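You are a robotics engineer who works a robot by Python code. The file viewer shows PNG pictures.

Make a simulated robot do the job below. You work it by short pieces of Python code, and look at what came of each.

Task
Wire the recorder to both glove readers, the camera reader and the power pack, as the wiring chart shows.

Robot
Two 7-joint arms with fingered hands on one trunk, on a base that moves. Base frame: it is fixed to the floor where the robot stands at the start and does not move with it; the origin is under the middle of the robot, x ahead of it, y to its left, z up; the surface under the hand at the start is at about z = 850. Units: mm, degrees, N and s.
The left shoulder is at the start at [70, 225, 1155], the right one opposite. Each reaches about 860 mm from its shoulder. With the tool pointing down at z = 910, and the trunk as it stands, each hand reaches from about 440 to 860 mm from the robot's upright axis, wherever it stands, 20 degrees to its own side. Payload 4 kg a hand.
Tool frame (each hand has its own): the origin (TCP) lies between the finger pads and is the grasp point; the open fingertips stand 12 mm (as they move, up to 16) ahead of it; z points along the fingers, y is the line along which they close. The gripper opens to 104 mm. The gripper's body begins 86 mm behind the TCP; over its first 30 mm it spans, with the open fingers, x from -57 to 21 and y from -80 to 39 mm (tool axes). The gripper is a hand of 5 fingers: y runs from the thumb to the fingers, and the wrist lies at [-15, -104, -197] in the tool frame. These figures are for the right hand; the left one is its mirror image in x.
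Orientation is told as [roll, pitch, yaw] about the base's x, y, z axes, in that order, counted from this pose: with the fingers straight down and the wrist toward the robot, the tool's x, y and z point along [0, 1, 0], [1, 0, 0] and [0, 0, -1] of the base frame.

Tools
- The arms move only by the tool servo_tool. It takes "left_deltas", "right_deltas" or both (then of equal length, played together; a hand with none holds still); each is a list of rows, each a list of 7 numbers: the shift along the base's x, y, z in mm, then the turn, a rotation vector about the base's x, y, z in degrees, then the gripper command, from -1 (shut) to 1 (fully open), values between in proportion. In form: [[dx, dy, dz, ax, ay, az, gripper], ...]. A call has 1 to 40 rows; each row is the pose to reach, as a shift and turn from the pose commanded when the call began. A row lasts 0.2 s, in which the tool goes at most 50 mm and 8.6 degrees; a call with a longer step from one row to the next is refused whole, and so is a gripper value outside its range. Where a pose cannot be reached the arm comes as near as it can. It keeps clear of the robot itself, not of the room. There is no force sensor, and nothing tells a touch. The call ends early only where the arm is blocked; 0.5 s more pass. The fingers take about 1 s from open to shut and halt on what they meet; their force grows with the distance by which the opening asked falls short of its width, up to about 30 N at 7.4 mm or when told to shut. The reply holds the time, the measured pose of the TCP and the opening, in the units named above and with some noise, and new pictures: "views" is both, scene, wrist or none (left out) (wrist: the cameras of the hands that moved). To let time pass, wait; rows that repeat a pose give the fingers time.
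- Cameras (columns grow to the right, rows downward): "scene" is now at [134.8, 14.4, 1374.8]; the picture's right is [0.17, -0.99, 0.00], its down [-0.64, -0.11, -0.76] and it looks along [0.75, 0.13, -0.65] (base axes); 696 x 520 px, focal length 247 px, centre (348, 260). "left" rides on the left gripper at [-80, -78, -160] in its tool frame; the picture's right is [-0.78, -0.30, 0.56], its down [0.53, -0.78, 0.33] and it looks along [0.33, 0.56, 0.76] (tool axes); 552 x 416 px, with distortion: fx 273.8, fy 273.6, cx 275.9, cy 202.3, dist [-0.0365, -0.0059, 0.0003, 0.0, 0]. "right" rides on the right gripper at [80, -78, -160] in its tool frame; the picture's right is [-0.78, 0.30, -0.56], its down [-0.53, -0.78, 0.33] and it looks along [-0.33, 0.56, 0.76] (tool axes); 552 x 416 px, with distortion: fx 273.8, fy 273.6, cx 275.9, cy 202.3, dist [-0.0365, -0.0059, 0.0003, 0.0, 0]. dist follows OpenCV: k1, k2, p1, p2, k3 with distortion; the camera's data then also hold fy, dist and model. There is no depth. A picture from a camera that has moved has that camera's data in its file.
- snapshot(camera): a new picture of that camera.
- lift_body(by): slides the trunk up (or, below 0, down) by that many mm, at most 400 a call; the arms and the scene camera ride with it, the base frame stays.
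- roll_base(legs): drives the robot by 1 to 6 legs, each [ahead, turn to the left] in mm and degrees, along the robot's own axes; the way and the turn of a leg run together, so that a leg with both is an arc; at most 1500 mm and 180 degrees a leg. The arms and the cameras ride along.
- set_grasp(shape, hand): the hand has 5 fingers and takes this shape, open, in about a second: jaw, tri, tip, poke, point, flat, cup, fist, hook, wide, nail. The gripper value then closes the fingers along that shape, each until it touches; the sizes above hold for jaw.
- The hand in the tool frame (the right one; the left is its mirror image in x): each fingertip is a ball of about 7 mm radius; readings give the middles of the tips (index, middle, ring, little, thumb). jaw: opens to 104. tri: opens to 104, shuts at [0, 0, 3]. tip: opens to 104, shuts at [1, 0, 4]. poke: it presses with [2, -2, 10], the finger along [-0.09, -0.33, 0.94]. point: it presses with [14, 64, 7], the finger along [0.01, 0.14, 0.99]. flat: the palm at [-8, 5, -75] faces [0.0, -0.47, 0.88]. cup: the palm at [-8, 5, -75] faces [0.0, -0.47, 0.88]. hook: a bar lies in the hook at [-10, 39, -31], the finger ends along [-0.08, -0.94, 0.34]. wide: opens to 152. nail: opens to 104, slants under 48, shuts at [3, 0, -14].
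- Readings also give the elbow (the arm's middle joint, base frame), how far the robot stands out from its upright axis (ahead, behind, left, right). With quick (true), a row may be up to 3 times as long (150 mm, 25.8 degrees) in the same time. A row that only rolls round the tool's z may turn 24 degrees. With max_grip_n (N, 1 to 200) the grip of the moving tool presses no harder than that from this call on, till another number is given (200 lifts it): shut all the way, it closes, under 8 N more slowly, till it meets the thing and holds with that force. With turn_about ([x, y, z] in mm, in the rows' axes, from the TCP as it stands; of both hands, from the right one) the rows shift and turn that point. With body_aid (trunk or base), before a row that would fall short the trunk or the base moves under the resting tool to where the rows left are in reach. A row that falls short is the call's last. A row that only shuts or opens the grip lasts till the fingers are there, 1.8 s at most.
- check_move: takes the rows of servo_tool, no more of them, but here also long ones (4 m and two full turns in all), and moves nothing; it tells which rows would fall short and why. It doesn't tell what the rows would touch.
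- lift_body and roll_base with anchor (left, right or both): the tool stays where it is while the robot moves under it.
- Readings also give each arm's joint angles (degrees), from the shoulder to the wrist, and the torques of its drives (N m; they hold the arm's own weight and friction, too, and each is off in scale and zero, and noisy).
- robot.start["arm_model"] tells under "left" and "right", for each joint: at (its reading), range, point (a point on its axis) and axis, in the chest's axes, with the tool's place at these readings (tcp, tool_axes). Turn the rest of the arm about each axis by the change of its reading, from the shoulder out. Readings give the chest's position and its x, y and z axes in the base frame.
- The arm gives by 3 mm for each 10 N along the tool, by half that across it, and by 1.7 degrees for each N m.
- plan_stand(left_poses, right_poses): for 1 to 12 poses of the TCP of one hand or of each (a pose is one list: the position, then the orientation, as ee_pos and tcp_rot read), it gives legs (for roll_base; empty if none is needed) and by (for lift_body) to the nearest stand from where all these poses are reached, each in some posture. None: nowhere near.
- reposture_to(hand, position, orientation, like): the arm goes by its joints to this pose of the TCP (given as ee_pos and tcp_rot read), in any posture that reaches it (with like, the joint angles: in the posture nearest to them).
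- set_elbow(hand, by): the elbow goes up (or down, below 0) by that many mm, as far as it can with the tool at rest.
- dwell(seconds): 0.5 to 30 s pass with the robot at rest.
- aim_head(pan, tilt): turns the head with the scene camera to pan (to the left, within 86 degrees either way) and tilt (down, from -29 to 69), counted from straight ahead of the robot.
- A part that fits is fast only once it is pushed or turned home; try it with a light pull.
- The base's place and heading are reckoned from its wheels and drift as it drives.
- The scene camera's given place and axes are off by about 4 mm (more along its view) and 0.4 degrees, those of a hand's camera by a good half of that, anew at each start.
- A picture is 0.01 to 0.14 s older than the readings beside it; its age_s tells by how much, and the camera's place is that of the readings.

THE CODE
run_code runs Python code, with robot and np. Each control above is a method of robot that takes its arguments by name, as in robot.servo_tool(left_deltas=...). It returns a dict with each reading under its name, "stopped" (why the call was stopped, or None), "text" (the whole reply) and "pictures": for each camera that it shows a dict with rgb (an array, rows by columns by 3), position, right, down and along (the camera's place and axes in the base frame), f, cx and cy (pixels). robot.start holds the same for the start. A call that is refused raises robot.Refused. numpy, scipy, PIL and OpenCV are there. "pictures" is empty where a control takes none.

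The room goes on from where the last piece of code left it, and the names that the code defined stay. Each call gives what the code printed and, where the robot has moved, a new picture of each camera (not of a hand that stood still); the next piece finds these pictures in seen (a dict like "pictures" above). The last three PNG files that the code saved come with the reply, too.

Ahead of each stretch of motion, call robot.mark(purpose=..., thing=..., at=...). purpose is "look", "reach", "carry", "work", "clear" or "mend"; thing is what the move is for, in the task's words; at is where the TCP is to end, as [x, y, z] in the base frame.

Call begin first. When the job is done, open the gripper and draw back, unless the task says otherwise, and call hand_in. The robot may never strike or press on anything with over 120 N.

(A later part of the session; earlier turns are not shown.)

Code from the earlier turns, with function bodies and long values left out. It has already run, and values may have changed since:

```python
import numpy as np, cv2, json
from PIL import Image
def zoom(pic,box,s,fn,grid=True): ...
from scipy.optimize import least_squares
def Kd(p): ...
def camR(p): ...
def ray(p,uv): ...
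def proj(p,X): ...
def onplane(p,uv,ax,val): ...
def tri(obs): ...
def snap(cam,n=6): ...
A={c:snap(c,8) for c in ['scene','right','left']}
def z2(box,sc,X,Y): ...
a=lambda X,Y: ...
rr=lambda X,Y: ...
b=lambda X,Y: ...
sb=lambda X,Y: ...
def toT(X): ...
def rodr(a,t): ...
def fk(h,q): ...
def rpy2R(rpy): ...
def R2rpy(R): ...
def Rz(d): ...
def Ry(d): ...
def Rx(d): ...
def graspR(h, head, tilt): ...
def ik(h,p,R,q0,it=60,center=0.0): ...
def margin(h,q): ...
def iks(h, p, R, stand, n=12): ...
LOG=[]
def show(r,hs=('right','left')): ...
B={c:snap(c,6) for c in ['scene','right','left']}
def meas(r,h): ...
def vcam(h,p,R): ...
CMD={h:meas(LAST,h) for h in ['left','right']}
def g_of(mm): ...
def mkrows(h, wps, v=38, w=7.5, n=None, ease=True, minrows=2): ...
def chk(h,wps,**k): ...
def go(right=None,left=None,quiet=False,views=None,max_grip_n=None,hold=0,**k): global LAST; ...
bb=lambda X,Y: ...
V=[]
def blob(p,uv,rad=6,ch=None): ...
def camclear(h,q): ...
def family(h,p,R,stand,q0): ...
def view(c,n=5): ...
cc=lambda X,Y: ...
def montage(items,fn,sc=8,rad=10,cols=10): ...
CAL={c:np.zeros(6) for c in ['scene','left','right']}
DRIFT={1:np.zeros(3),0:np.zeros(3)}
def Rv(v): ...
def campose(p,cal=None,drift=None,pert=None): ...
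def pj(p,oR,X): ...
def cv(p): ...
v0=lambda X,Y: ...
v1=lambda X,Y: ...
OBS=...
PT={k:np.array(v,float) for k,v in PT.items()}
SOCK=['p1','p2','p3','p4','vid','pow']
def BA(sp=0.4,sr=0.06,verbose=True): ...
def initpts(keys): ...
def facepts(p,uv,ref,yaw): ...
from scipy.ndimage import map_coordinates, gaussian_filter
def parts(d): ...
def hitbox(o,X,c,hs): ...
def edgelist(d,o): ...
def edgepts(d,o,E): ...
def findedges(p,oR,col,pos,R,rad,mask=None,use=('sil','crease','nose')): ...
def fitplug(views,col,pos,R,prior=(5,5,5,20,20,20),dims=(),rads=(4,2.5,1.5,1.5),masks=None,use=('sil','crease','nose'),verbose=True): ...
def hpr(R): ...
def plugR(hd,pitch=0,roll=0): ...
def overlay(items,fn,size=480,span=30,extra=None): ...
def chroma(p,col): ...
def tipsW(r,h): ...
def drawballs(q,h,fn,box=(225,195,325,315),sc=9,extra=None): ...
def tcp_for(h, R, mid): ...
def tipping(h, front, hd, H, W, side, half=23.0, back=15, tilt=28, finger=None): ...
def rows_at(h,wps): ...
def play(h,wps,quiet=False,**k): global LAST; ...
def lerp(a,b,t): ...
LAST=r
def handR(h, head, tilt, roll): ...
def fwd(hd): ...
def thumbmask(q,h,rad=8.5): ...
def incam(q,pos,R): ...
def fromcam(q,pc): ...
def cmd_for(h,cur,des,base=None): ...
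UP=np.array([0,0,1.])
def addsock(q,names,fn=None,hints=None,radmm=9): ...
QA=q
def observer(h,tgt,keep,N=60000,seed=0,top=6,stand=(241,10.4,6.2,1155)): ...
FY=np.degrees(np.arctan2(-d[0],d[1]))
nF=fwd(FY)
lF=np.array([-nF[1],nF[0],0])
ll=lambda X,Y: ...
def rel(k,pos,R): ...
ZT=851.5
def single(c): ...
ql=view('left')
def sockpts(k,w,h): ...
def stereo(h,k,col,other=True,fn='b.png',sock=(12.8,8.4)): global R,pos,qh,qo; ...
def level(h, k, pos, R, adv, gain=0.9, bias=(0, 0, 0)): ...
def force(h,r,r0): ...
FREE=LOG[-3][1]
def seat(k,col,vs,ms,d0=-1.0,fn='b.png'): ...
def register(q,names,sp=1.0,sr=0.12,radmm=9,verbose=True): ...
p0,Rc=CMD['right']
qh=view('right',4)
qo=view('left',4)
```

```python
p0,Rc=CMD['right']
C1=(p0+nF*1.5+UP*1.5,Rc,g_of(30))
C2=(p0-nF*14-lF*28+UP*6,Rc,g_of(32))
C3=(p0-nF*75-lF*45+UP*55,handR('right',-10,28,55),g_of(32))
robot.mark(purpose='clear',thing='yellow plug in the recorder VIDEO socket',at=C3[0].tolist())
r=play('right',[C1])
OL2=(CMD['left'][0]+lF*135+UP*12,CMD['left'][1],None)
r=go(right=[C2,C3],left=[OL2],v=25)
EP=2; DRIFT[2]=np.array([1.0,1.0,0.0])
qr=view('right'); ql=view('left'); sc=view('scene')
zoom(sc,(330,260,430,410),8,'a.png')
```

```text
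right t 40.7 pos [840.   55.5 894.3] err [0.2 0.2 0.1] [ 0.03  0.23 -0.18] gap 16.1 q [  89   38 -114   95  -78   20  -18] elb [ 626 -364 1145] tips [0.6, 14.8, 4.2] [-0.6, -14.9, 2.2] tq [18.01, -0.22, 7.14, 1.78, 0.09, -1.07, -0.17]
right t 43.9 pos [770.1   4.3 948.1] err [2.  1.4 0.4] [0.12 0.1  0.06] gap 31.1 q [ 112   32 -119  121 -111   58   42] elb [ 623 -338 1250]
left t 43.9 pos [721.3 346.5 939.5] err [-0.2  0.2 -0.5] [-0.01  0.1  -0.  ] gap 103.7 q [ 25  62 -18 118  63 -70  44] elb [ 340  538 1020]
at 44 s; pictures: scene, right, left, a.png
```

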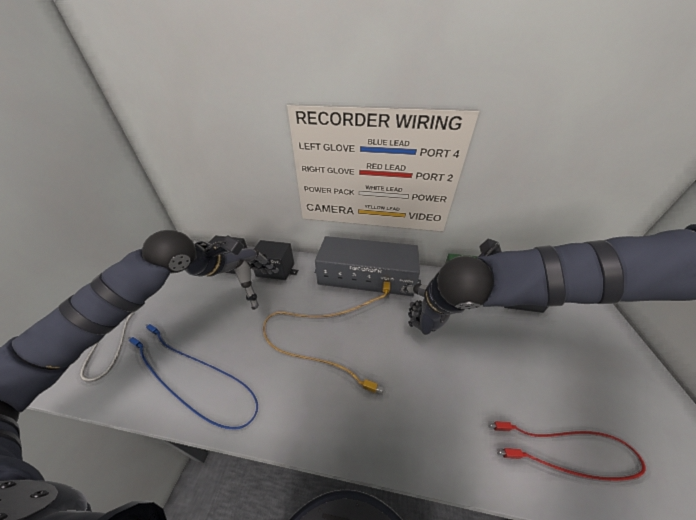

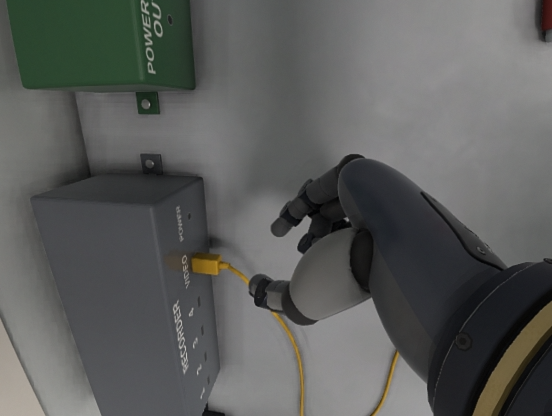

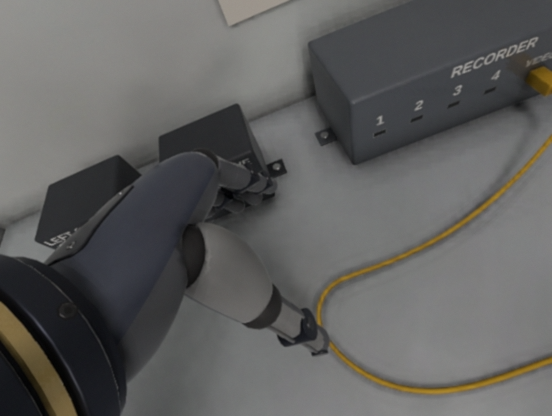

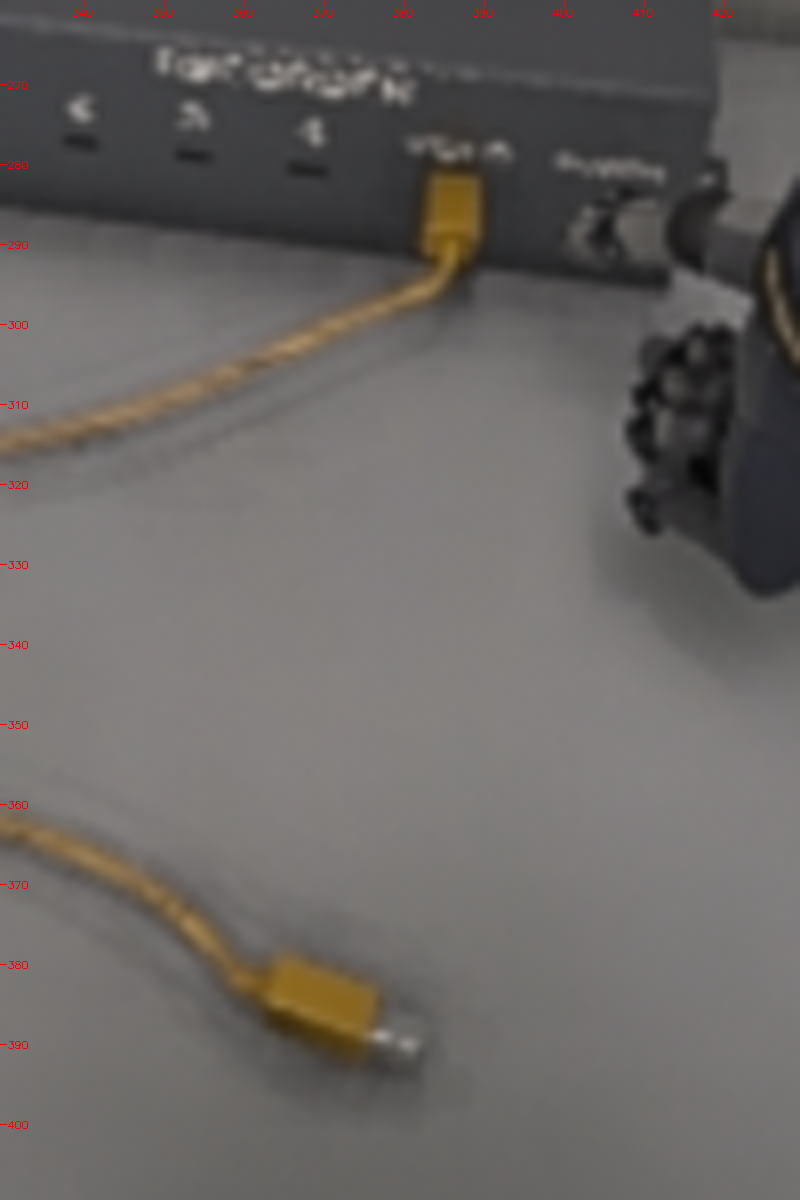

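```python
addsock(qr,['p4','p3','pow','PP'],'c.png'); addsock(ql,['p1','p2','p3','p4']); addsock(sc,['p1','p2','p3','p4'])
BA(verbose=False); print(DRIFT,CAL,{k:PT[k].round(1) for k in ['vid','PP','CAM']})
def toOdo(p,R=None):
    d=DRIFT.get(EP,np.zeros(3)); D=Rz(d[2]); piv=np.array([800,0,0.]); p2=D.T@(np.array(p,float)-piv-np.r_[d[:2],0])+piv
    return p2 if R is None else (p2,D.T@R)
def gripose(h,front,hd,z,back=15,tilt=28,roll=-12):
    R=handR(h,hd,tilt,roll); return toOdo(tcp_for(h,R,np.r_[front[:2],ZT+z]-fwd(hd)*back),R)
ps,Rr,ED=fitplug([V[0],V[1],V[2]],'y',[592,41,ZT+8.25],plugR(-95,0,90),prior=(3,3,2,3,3,3)); Y2=(ps,Rr)
H=gripose('right',ps,-95,30)
M=(np.array([670,35,950.]),handR('right',-55,28,12),None)
chk('right',[M,H+(g_of(26),)])
robot.mark(purpose='reach',thing='yellow lead, camera-end plug',at=gripose('right',ps,-95,11.3)[0].tolist())
r=go(right=[M,H+(g_of(26),)]); print(camclear('right',np.array(r['right_joint angles'])))
q=view('right'); drawballs(q,'right','a.png')
pos,R,ED=fitplug([q],'y',np.r_[ps[:2],ZT+8.25],plugR(-95,0,90),prior=(3,3,.15,3,3,5))
overlay([(q,'y',pos,R,ED[0])],'b.png')
```

```text
p4 pred [199.6 300.5] seen [198.5 301.2]
p3 pred [202.9 329.4] seen [201.9 329.9]
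pow pred [190.2 215. ] seen [188.9 216. ]
PP pred [171.1  18.4] seen [169.5  19.5]
p1 pred [379.8 133.8] seen [379.3 132.6]
p2 pred [416.6 119.5] seen [416.4 118.3]
p3 pred [453.3 105.3] seen [453.1 104.1]
p4 pred [489.9  91.2] seen [489.5  90.1]
p1 pred [325.9 275.9] seen [325.5 275.6]
p2 pred [339.8 277.6] seen [339.7 277.3]
p3 pred [353.9 279.3] seen [353.7 279. ]
p4 pred [368.4 281.1] seen [367.8 280.8]
{1: array([0., 0., 0.]), 0: array([-4.289, -2.731,  0.114]), 2: array([-0.177,  0.243,  0.011])} {'scene': array([ 0.582, -0.29 ,  0.925,  0.102,  0.103,  0.159]), 'left': array([-1.274,  1.431,  0.349, -0.14 , -0.299, -0.09 ]), 'right': array([-0.615, -1.135, -2.995,  0.018, -0.191,  0.035])} {'vid': array([856.7,  63.3, 891.3]), 'PP': array([ 878.3, -150.3,  891.3]), 'CAM': array([ 894.1, -300.3,  891.1])}
fit [592.93  40.86 860.57] hd/pitch/roll [-92.7  -0.9  95.2] n [98, 66, 92] med 0.28 sd [0.12 0.14 0.28 0.74 0.51 0.97] {}
16 rows: every row is in reach
right fingertips at the last pose, as now bent (base frame): [[573.0, 58.0, 886.0], [610.0, 87.0, 921.0], [615.0, 104.0, 919.0], [617.0, 117.0, 920.0], [619.0, 55.0, 877.0]]
right t 48.3 pos [595.9  56.6 885.1] err [ 0.6 -1.2  0.5] [-0.1   0.01  0.03] gap 26.1 q [  81   -2 -101   67  -49  110   92] elb [ 655 -140 1099]
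(np.float64(10.721370851572072), np.float64(7.453839471853379))
fit [592.93  40.86 859.75] hd/pitch/roll [-95.   0.  90.] n [0] med nan sd [3.   3.   0.15 3.   3.   5.  ] {}
at 48 s; pictures: scene, right, c.png, a.png, b.png
```

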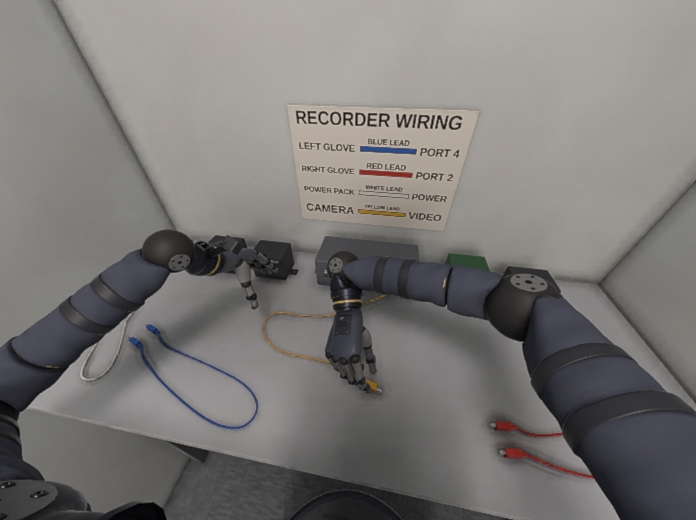

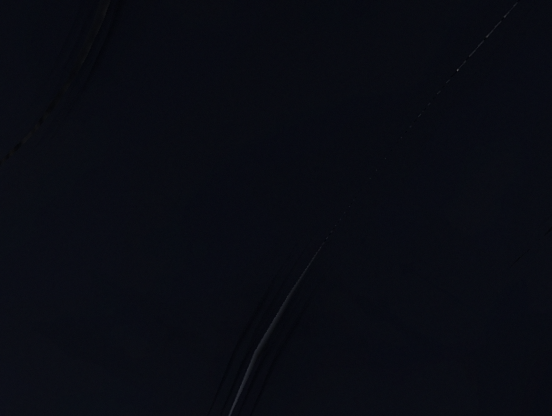

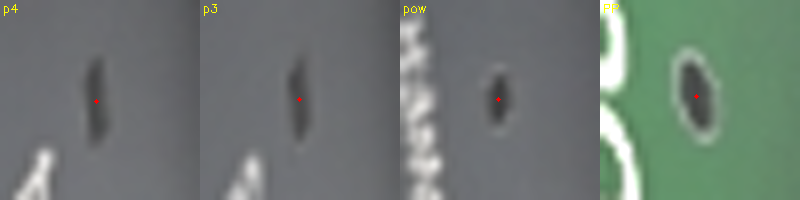

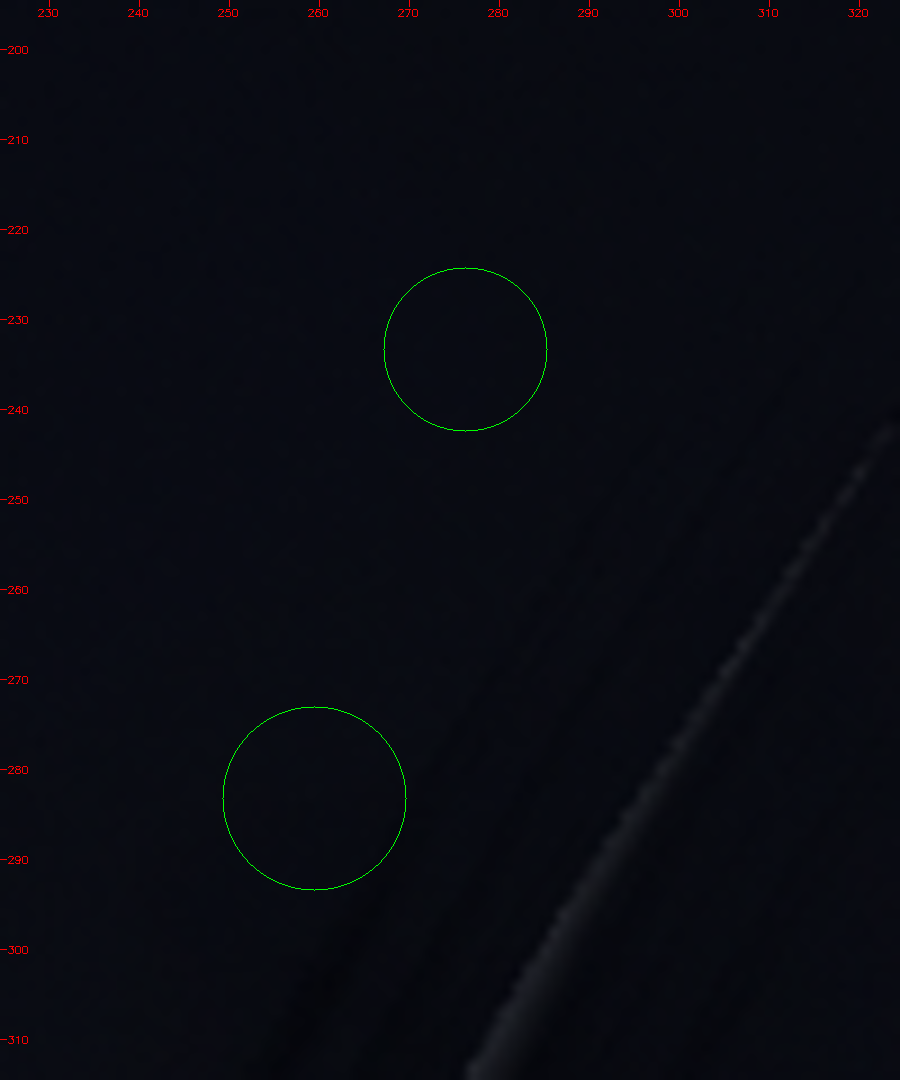

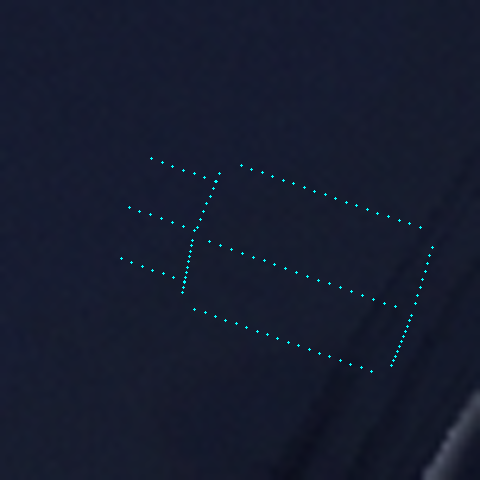

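```python
V.pop()
def centroid(q,col,box):
    x0,y0,x1,y1=box; c=chroma(q,col)[y0:y1,x0:x1]; w=np.clip(c-0.5*c.max(),0,None); yy,xx=np.mgrid[y0:y1,x0:x1]
    return onplane(cv(q),((w*xx).sum()/w.sum(),(w*yy).sum()/w.sum()),2,862)
print(centroid(B['scene'],'y',(361,376,381,396)),centroid(sc,'y',(361,376,381,396)))
G=gripose('right',Y2[0],-94.5,11.0,back=15.5)
r=play('right',[lerp(CMD['right'],G,.45)[:2]+(g_of(24),),lerp(CMD['right'],G,.85)[:2]+(g_of(22),),G+(g_of(22),),G+(-1.0,)],max_grip_n=22)
GQ=view('right',1); sc2=view('scene')
print(tipsW(GQ['rd'],'right')[[0,4]])
HELD=incam(GQ,np.r_[Y2[0][:2],ZT+8.25],plugR(-93,0,86)); print(HELD[0])
zoom(sc2,(330,340,410,410),10,'a.png')
```

```text
[594.465  54.499 862.   ] [594.274  54.666 862.   ]
right t 50.6 pos [596.4  59.3 865.9] err [1.2 1.  0.3] [ 0.01  0.1  -0.19] gap 9.4 q [ 77  -3 -99  65 -53 111  91] elb [ 648 -136 1077] tips [1.6, 9.5, 3.4] [-1.8, -13.0, 1.8] tq [17.3, -1.1, 5.39, 2.14, 0.76, 0.25, -0.22]
[[586.426  57.101 865.691]
 [608.621  59.042 860.795]]
[-19.891  34.41  201.676]
at 51 s; pictures: scene, right, a.png
```

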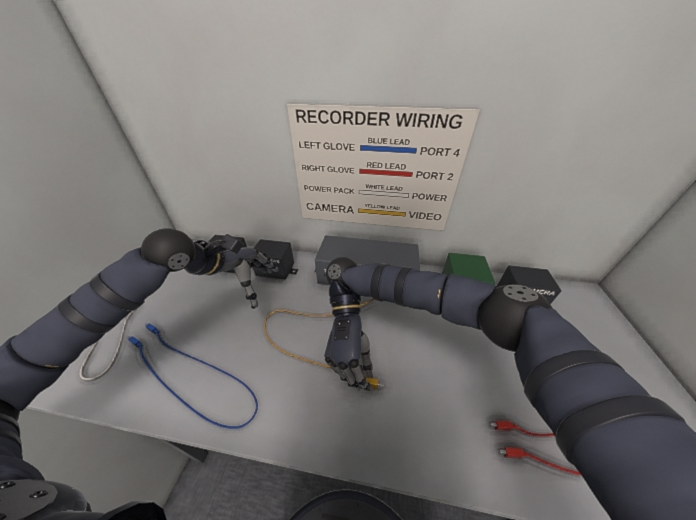

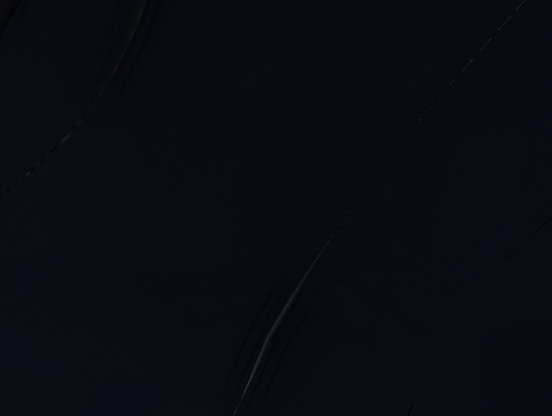

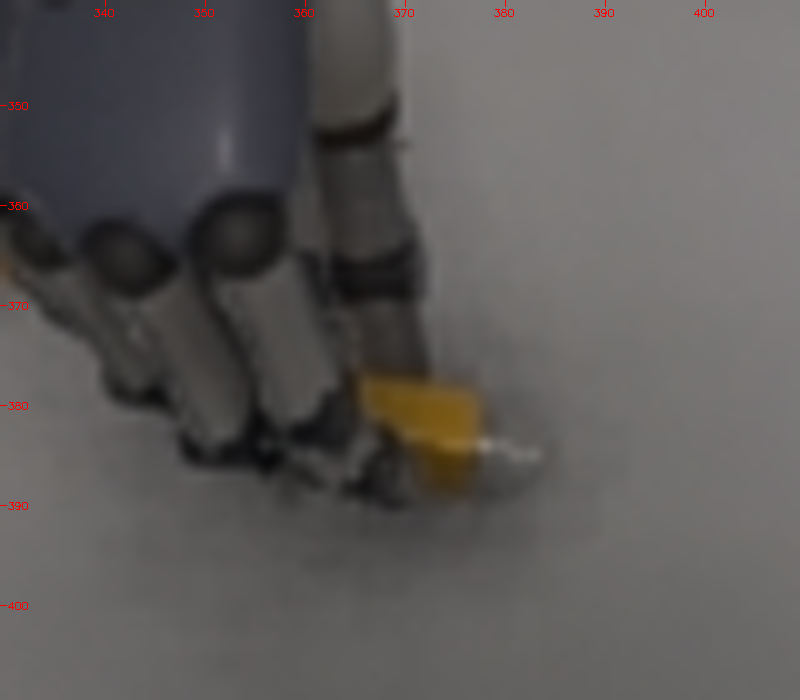

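```python
def cmd_plug(h,q,pc,des):
    # command pose that brings the plug (pc, in the hand camera's frame at picture q) to des (world)
    return cmd_for(h,toOdo(*fromcam(q,pc)),toOdo(*des),base=q['cmd'][h])
cur=fromcam(GQ,HELD)
W=[cmd_plug('right',GQ,HELD,d)+(None,) for d in [(cur[0]+[3,-6,30],plugR(-86,0,92)),(np.array([660,-140,935.]),plugR(-45,0,125)),(PT['CAM']-nF*160+lF*15+UP*40,plugR(-2,0,160))]]
print(proj(vcam('right',*W[-1][:2]),[PT['CAM'],PT['PP']]))
chk('right',W)
robot.mark(purpose='carry',thing='yellow lead, plug to the camera reader',at=cmd_plug('right',GQ,HELD,(PT['CAM'],plugR(FY,0,180)))[0].tolist())
r=go(right=W)
q=view('right',8); sc=view('scene')
pos,R=fromcam(q,HELD); pos,R,ED=fitplug([q],'y',pos,R,prior=(3,3,3,6,6,6),masks=[thumbmask(q,'right')])
overlay([(q,'y',pos,R,ED[0])],'b.png'); print(incam(q,pos,R)[0])
u=pj(q,campose(q),PT['CAM'])[0].astype(int); zoom(q,(max(0,u[0]-60),max(0,u[1]-70),u[0]+60,u[1]+70),7,'a.png'); print(u)
```

```text
[[ 91.097 174.071]
 [117.723 294.541]]
18 rows: every row is in reach
right fingertips at the last pose, as now bent (base frame): [[719.0, -309.0, 924.0], [683.0, -340.0, 958.0], [665.0, -338.0, 961.0], [653.0, -337.0, 963.0], [716.0, -298.0, 944.0]]
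right t 54.7 pos [ 715.7 -306.9  935.2] err [ 0.  -0.7  1.4] [-0.15  0.08 -0.35] gap 11.4 q [ 110  101 -116  123  -90   58  -38] elb [ 333 -537 1130]
fit [ 736.16 -303.69  933.75] hd/pitch/roll [ -4.3   2.5 160. ] n [76] med 0.11 sd [0.26 1.05 1.3  0.92 1.1  1.56] {}
[-21.703  33.77  199.58 ]
[ 95 176]
at 55 s; pictures: scene, right, b.png, a.png
```

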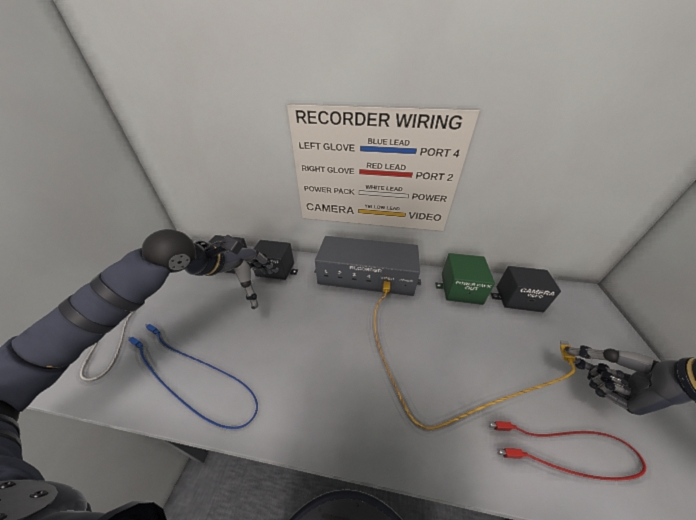

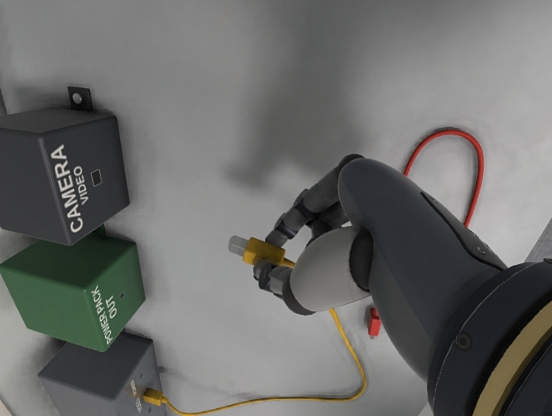

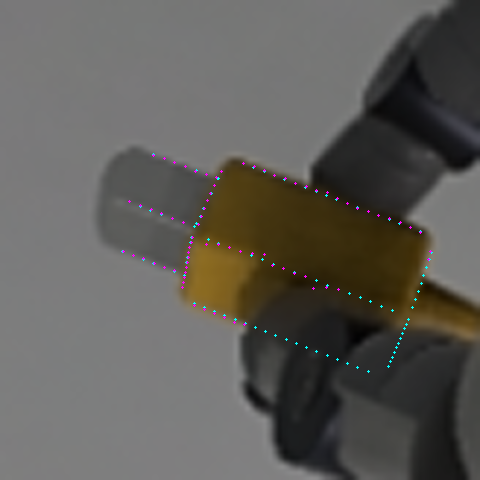

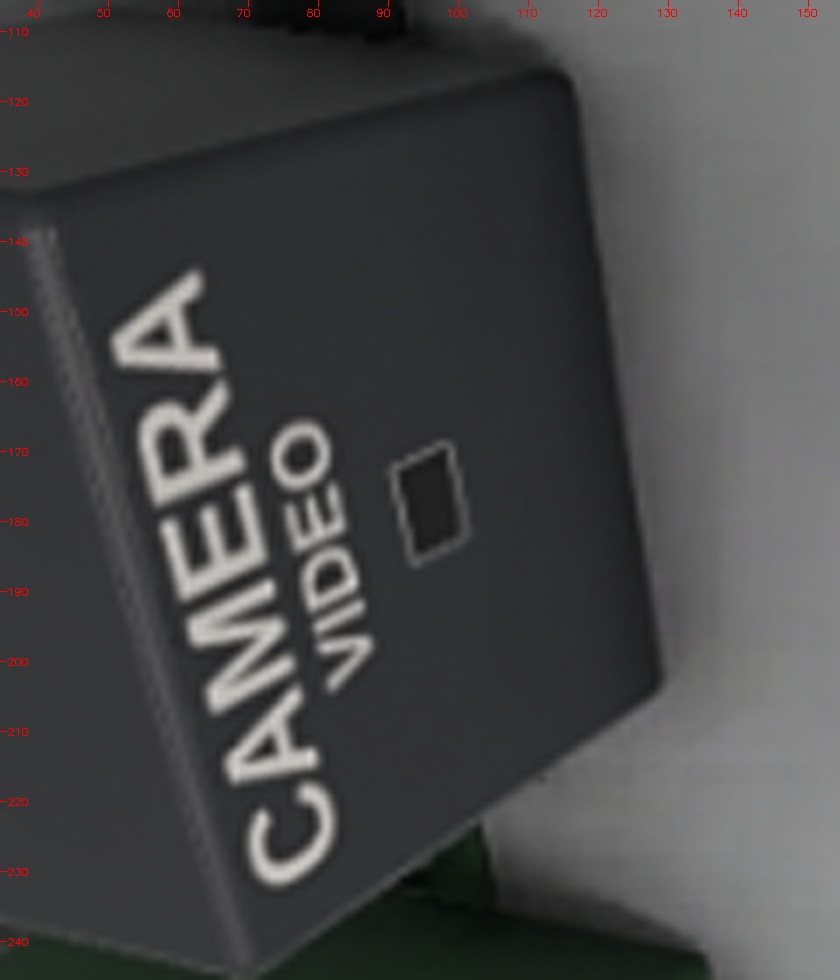

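```python
print(LAST['stands out'],LAST['right_joint torques'],toT(LAST['right_elbow']))
s_=cv(A['scene'])
for uv in [(465.5,356),(483,410),(495,448),(515,518)]: print('R',toT(onplane(s_,uv,2,0)).round())
for uv in [(235.5,343),(205,415),(163,508)]: print('L',toT(onplane(s_,uv,2,0)).round())
for uv in [(639,358.5),(525,224),(68,326),(189,214)]: print('table',toT(onplane(s_,uv,2,ZT)).round())
zoom(A['scene'],(440,345,560,520),6,'a.png'); zoom(A['scene'],(140,335,260,520),6,'b.png')
QC1=q
addsock(q,['CAM','PP'],'c.png')
```

```text
[588.0, 270.0, 594.0, 619.0] [5.63, -4.26, 6.82, 2.55, 0.08, -0.6, -0.16] [ 274.945 -568.856 1130.4  ]
R [ 912. -652.    0.]
R [ 626. -652.    0.]
R [ 471. -651.    0.]
R [ 250. -642.    0.]
L [914. 736.   0.]
L [521. 727.   0.]
L [195. 730.   0.]
table [ 446. -633.  852.]
table [1004. -652.  852.]
table [450. 713. 852.]
table [1002.  715.  852.]
CAM pred [ 95.6 176.9] seen [ 95.8 177.1]
PP pred [121.6 295.1] seen [121.6 295.1]
at 55 s; pictures: a.png, b.png, c.png
```

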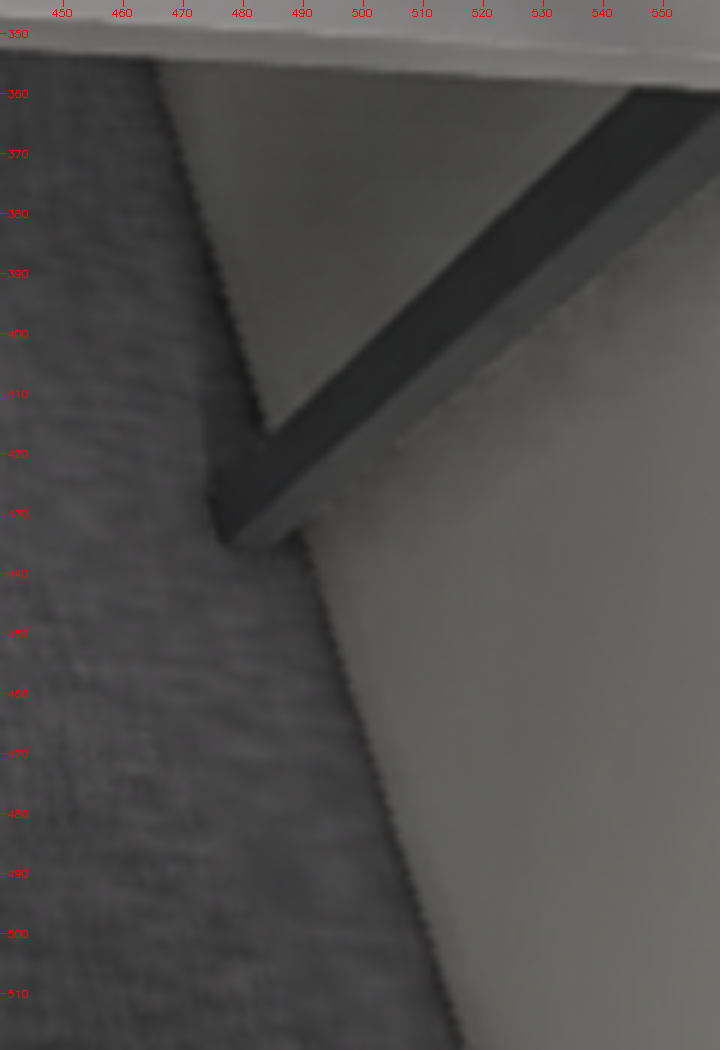

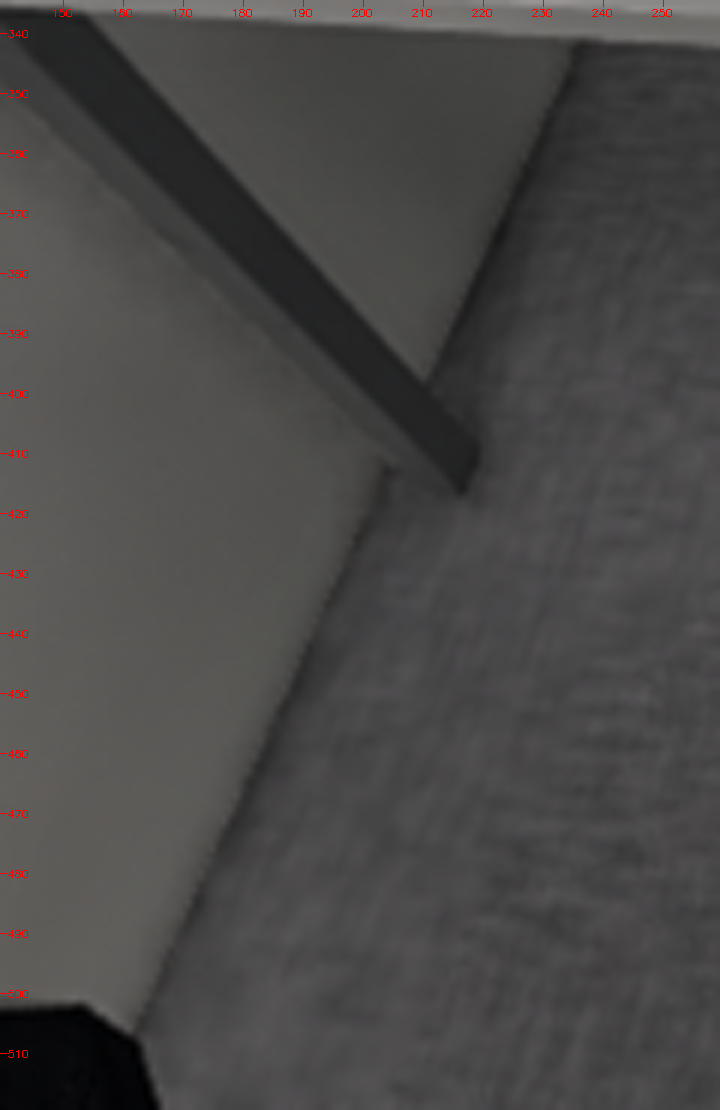

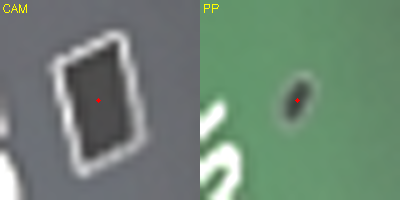

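```python
BA(verbose=False); print({k:PT[k].round(1) for k in ['vid','PP','CAM']})
HELD=incam(QC1,pos,R)
P=cmd_plug('right',QC1,HELD,(PT['CAM']-nF*58+UP*4,plugR(FY,0,180)))
r=robot.set_elbow(hand='right',by=-70); LAST=r; print(r['stands out'],r['right_elbow'],r['right_joint angles'])
chk('right',[P+(None,)])
r=go(right=[P+(None,)],v=25); print(r['stands out'])
q=view('right',8); QC2=q
addsock(q,['CAM'],'c.png')
pos,R=fromcam(q,HELD); pos,R,ED=fitplug([q],'y',pos,R,prior=(3,3,3,6,6,6),masks=[thumbmask(q,'right')])
overlay([(q,'y',pos,R,ED[0])],'b.png'); print(incam(q,pos,R)[0]); rel('CAM',pos,R)
zoom(q,(120,140,320,300),7,'a.png')
```

```text
{'vid': array([856.6,  63.3, 891.3]), 'PP': array([ 878.3, -150.3,  891.3]), 'CAM': array([ 894. , -300.2,  891.2])}
[588.0, 270.0, 594.0, 612.0] [327.0, -521.9, 1062.3] [146.4, 109.4, -144.1, 123.4, -96.1, 70.9, -38.3]
5 rows: every row is in reach
right fingertips at the last pose, as now bent (base frame): [[820.0, -310.0, 882.0], [788.0, -363.0, 901.0], [770.0, -363.0, 902.0], [757.0, -363.0, 904.0], [818.0, -308.0, 906.0]]
right t 57.8 pos [ 816.2 -312.9  893.8] err [-0.2 -1.3  0.8] [-0.17 -0.13 -0.03] gap 9.9 q [ 110   77 -139   86  -26   43  -97] elb [ 459 -512 1169]
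[588.0, 270.0, 594.0, 607.0]
CAM pred [177.6 214.9] seen [176.8 216.6]
fit [ 836.72 -305.36  895.29] hd/pitch/roll [  4.4   0.8 177.6] n [68] med 0.08 sd [0.18 1.89 1.12 1.12 1.06 1.49] {}
[-21.544  32.887 198.294]
front [-57.46   0.58   4.12] tip [-46.46   0.32   3.96] yaw/pitch/roll [-1.3  0.8 -2.4]
at 58 s; pictures: scene, right, c.png, b.png, a.png
```

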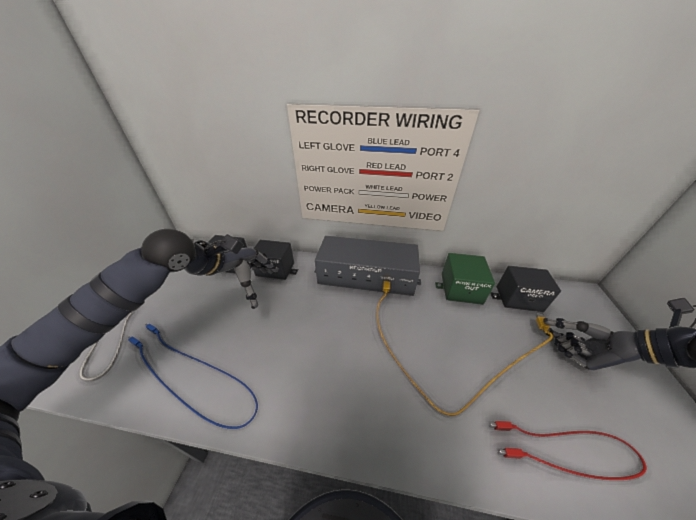

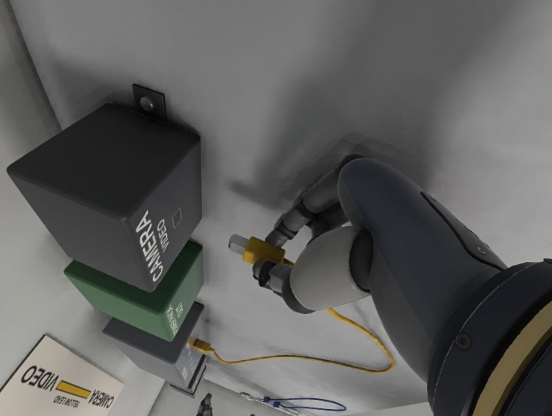

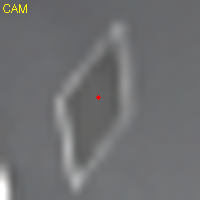

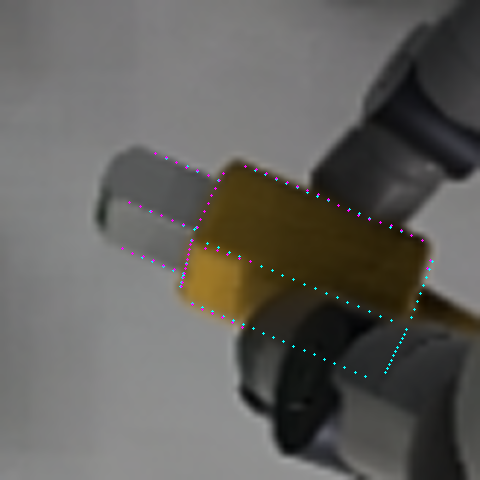

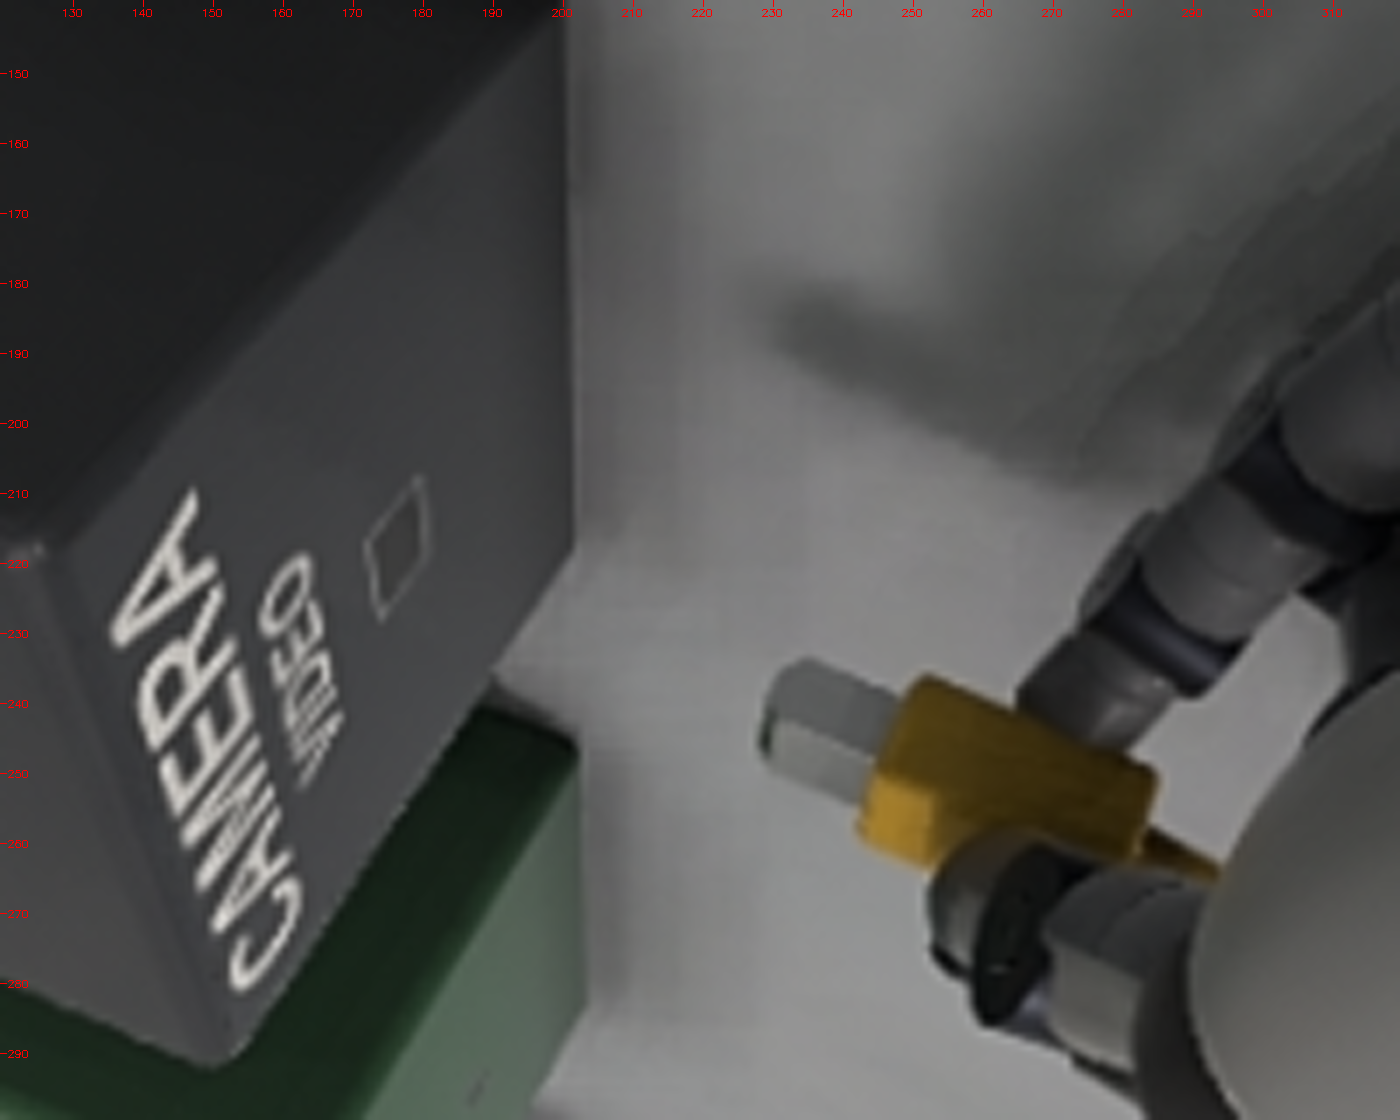

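```python
SS={'vid':(12.8,8.4),'CAM':(12.8,8.4),'p1':(12.8,5.3),'p2':(12.8,5.3),'p3':(12.8,5.3),'p4':(12.8,5.3),'RG':(12.8,5.3),'LG':(12.8,5.3)}
def outline(q,k,rad=5,grow=(0.4,0.8,1.2),verbose=True):
    # centre of a socket from its bright rim and dark inside
    oR=campose(q); lum=gaussian_filter(q['rgbf'].mean(2),0.4); best=None
    def ring(g):
        t=np.linspace(-1,1,14)
        if k in SS:
            w,h=SS[k][0]/2+g,SS[k][1]/2+g; ab=np.vstack([np.c_[t*w,t*0+h],np.c_[t*w,t*0-h],np.c_[t[::2]*0+w,t[::2]*h],np.c_[t[::2]*0-w,t[::2]*h]])
        else:
            a=np.linspace(0,2*np.pi,30,endpoint=False); ab=np.c_[np.cos(a),np.sin(a)]*(3.15+g)
        return pj(q,oR,PT[k]+ab[:,:1]*lF+ab[:,1:]*UP)
    c=pj(q,oR,PT[k])[0]
    for g in grow:
        a,b,o=ring(g),ring(g-1.5),ring(g+1.5); m=lambda P,s:map_coordinates(lum,(P+s).T[::-1],order=1).mean()
        f=lambda s:m(a,s)-0.65*m(b,s)-0.35*m(o,s)
        s0=max((np.array([i,j]) for i in np.arange(-rad,rad+.1,.5) for j in np.arange(-rad,rad+.1,.5)),key=f)
        s1=max((s0+[i,j] for i in np.arange(-.5,.51,.05) for j in np.arange(-.5,.51,.05)),key=f)
        if best is None or f(s1)>best[0]: best=(f(s1),s1,g)
    if verbose: print(k,'pred',c.round(2),'shift',best[1].round(2),'score',round(best[0],1),'g',best[2])
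    return c+best[1]
def setobs(q,k,uv):
    OBS[:]=[o for o in OBS if not(o[0] is q and o[1]==k)]; OBS.append((q,k,np.array(uv)))
for q in (QC1,QC2): setobs(q,'CAM',outline(q,'CAM'))
SOCKP=SOCK
BA(verbose=False); print({k:PT[k].round(1) for k in ['vid','PP','CAM']},QC1['pert'],QC2['pert'])
def bytable(gq,pc,zc):
    o,C=campose(gq); v=C@pc[0]; return (pc[0]*(zc-o[2])/v[2],pc[1])
G1=[v for v in V if v['cam']=='right' and abs(v['rd']['time']-24.6)<.05][0]
print('plug 1 by table',bytable(G1,(np.array([-20.22,34.27,200.36]),np.eye(3)),ZT+8.25)[0],'stereo 200.36')
pos,R=fromcam(QC2,HELD); pos,R,ED=fitplug([QC2],'y',pos,R,prior=(3,3,3,6,6,6),masks=[thumbmask(QC2,'right')])
pc=incam(QC2,pos,R); print('mono',pc[0],'table',bytable(GQ,pc,ZT+8.25)[0])
sc=view('scene',10)
out=[]
for dz in (197,199,201,203):
    p2=fromcam(QC2,(pc[0]*dz/pc[0][2],pc[1])); out.append((sc,'y',*p2)); rel('CAM',*p2)
overlay(out,'b.png',size=360,span=22)
```

```text
CAM pred [ 95.82 177.09] shift [0.2  0.35] score 32.0 g 0.4
CAM pred [177.58 214.92] shift [-1.15  3.05] score 16.5 g 0.4
{'vid': array([856.8,  63.2, 891.4]), 'PP': array([ 878.3, -150.3,  892. ]), 'CAM': array([ 893.5, -299.7,  892.6])} [ 0.116  0.225  0.237  0.028 -0.026  0.009] [-0.113 -0.194 -0.44  -0.037  0.014  0.003]
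plug 1 by table [-20.267  34.349 200.825] stereo 200.36
fit [ 836.73 -305.67  894.76] hd/pitch/roll [  4.5   0.8 177.7] n [69] med 0.07 sd [0.17 1.74 1.04 1.07 1.04 1.48] {}
mono [-21.571  32.926 198.514] table [-21.994  33.571 202.404]
front [-57.29  -1.58   2.94] tip [-46.3   -1.82   2.78] yaw/pitch/roll [-1.2  0.8 -2.3]
front [-57.07   0.15   1.89] tip [-46.08  -0.08   1.74] yaw/pitch/roll [-1.2  0.8 -2.3]
front [-56.85   1.89   0.85] tip [-45.86   1.65   0.7 ] yaw/pitch/roll [-1.2  0.8 -2.3]
front [-56.63   3.63  -0.19] tip [-45.64   3.39  -0.35] yaw/pitch/roll [-1.2  0.8 -2.3]
at 58 s; pictures: b.png
```

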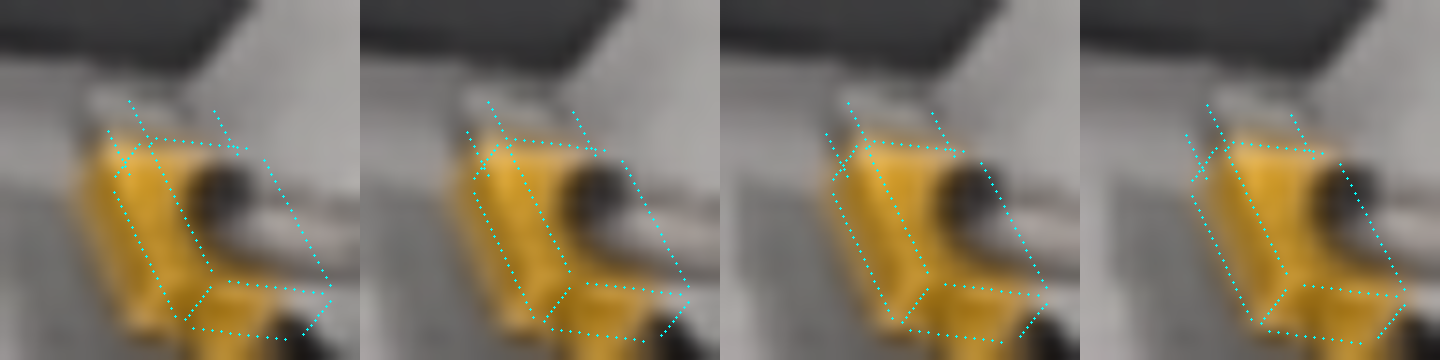

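```python
def edgeoffset(q,X0,X1,rad=4,n=25,sign=0):
    # sub-pixel luminance edge near the projected segment; returns image points
    oR=campose(q); lum=np.log(q['rgbf'].mean(2)+10); P=pj(q,oR,np.linspace(X0,X1,n)); t=P[-1]-P[0]; t/=np.linalg.norm(t); nr=np.array([-t[1],t[0]]); ss=np.arange(-rad-1,rad+1.01,.25); out=[]
    for u in P:
        pr=np.mean([map_coordinates(lum,(u+k*t+ss[:,None]*nr).T[::-1],order=1) for k in(-1,0,1)],0); g=abs(pr[:-6]-pr[6:]); sc=(ss[:-6]+ss[6:])/2; k=g.argmax(); sl=slice(max(0,k-3),k+4); w=np.clip(g[sl]-.6*g[k],0,None); out.append(u+nr*(w*sc[sl]).sum()/w.sum())
    return np.array(out)
for q,k,a,b in [(QC1,'CAM',-35,35),(QC2,'CAM',-35,35),(QA,'vid',-60,60),(V[0],'vid',-60,60),(QC1,'PP',-10,35)]:
    E=edgeoffset(q,PT[k]+lF*a-UP*39.5,PT[k]+lF*b-UP*39.5); z=np.array([facepts(q,u,PT[k],FY)[2] for u in E]); T_=np.array([(onplane(cv(q),u,2,ZT)-PT[k])@nF for u in E])
    print(k,q['id'],'bottom rel',np.median(z).round(2),'abs',(np.median(z)+PT[k][2]).round(2),'ends',z[[0,1,-2,-1]].round(1),'if on table: depth',np.median(T_).round(2))
for q in (QC1,QC2):
    uv=[o[2] for o in OBS if o[0] is q and o[1]=='CAM'][0]; pe=q['pert']; q['pert']=np.zeros(6)
    print('z=891.3:',np.array([nF,lF,UP])@(onplane(cv(q),uv,2,891.3)-PT['CAM']),'on the face plane:',facepts(q,uv,PT['CAM'],FY)); q['pert']=pe
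    p,R_=q['cmd']['right']; print('cam in commanded tool',R_.T@(q['position']-p))
print('face offsets',[(k,((PT[k]-PT['vid'])@nF).round(2)) for k in ['PP','CAM','RG','LG']])
```

```text
CAM 32 bottom rel -38.79 abs 853.82 ends [-38.6 -38.6 -39.  -39. ] if on table: depth 1.89
CAM 34 bottom rel -37.5 abs 855.11 ends [-37.4 -37.4 -37.6 -37.5] if on table: depth 1.99
vid 10 bottom rel -37.77 abs 853.66 ends [-37.7 -37.8 -37.8 -37.9] if on table: depth 1.21
vid 0 bottom rel -38.59 abs 852.84 ends [-38.1 -38.4 -38.7 -38.8] if on table: depth 1.09
PP 32 bottom rel -38.07 abs 853.88 ends [-38.  -37.9 -38.1 -38.3] if on table: depth 1.94
z=891.3: [ 0.334 -0.24  -1.311] on the face plane: [ 0.    -0.432 -0.967]
cam in commanded tool [  81.725  -79.362 -161.326]
z=891.3: [ 1.868  3.916 -1.311] on the face plane: [-0.    -0.168  1.175]
cam in commanded tool [  81.155  -79.747 -159.139]
face offsets [('PP', np.float64(0.1)), ('CAM', np.float64(0.34)), ('RG', np.float64(0.71)), ('LG', np.float64(-0.49))]
at 58 s; pictures: none, as the robot has not moved
```

```python
def rectify(q,k,ext,oR=None,res=0.3):
    a=np.arange(ext[0],ext[1],-res if ext[0]>ext[1] else res); b=np.arange(ext[3],ext[2],-res); aa,bb_=np.meshgrid(a,b)
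    X=PT[k]+aa[...,None]*lF+bb_[...,None]*UP; uv=pj(q,oR or campose(q),X.reshape(-1,3))
    if '_lum' not in q: q['_lum']=q['rgbf'].mean(2)
    return map_coordinates(q['_lum'],uv.T[::-1],order=1,mode='nearest').reshape(aa.shape)
def bandpass(im,s=4): 
    f=gaussian_filter(im,s)-gaussian_filter(im,s*4); return f/f.std()
def regface(q,ref,k,ext,sp=1.0,sr=0.12,fn=None,sig=(7,3.5),start=None):
    x=np.zeros(6) if start is None else start
    for s_ in sig:
        T=bandpass(rectify(ref,k,ext),s_); n=T.size
        f=lambda e:np.r_[(bandpass(rectify(q,k,ext,campose(q,pert=e-10)),s_)-T)[::3,::3].ravel()*np.sqrt(9*1500/n),(e-10)/np.r_[[sp]*3,[sr]*3]]
        sol=least_squares(f,x+10,diff_step=np.r_[[.01]*3,[.002]*3],max_nfev=25); x=sol.x-10
    q['pert']=x; I=bandpass(rectify(q,k,ext),sig[-1]); print('pert',x.round(2),'corr',(I*T).mean().round(3),'sd',np.sqrt(np.diag(np.linalg.inv(sol.jac.T@sol.jac))).round(2))
    if fn:
        nm=lambda a:np.clip((a-np.percentile(a,1))/(np.percentile(a,99.5)-np.percentile(a,1))*255,0,255)
        a_,b_=nm(rectify(ref,k,ext)),nm(rectify(q,k,ext)); Image.fromarray(cv2.resize(np.hstack([np.dstack([a_]*3),np.dstack([b_]*3),np.dstack([a_,b_,b_])]).astype(np.uint8),None,fx=1.7,fy=1.7)).save(fn)
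OBS[:]=[o for o in OBS if not(o[0] is QC2)]
SZ=0.1; BA(verbose=False); print({k:PT[k].round(1) for k in ['vid','PP','CAM']},QC1['pert'],[(k,((PT[k]-PT['vid'])@nF).round(2)) for k in ['PP','CAM','RG','LG']])
regface(QC2,QC1,'CAM',(40,-40,-12,36),fn='a.png')
outline(QC2,'CAM')
for dz in (200.5,201.5,202.5):
    rel('CAM',*fromcam(QC2,(pc[0]*dz/pc[0][2],pc[1])))
```

```text
{'vid': array([856.7,  63.3, 891.3]), 'PP': array([ 878.3, -150.3,  891.3]), 'CAM': array([ 893.7, -300. ,  891.3])} [ 0.012 -0.002  0.016  0.001 -0.002 -0.   ] [('PP', np.float64(0.21)), ('CAM', np.float64(0.61)), ('RG', np.float64(-0.24)), ('LG', np.float64(0.48))]
pert [-0.43 -1.33 -0.92 -0.09  0.03 -0.04] corr 0.984 sd [0.13 0.3  0.35 0.09 0.09 0.03]
CAM pred [176.45 217.52] shift [-0.05  0.45] score 16.6 g 0.4
front [-57.49   0.77   1.64] tip [-46.49   0.51   1.48] yaw/pitch/roll [-1.3  0.8 -2.3]
front [-57.37   1.64   1.12] tip [-46.38   1.38   0.96] yaw/pitch/roll [-1.3  0.8 -2.3]
front [-57.26   2.51   0.6 ] tip [-46.27   2.25   0.44] yaw/pitch/roll [-1.3  0.8 -2.3]
at 58 s; pictures: a.png
```

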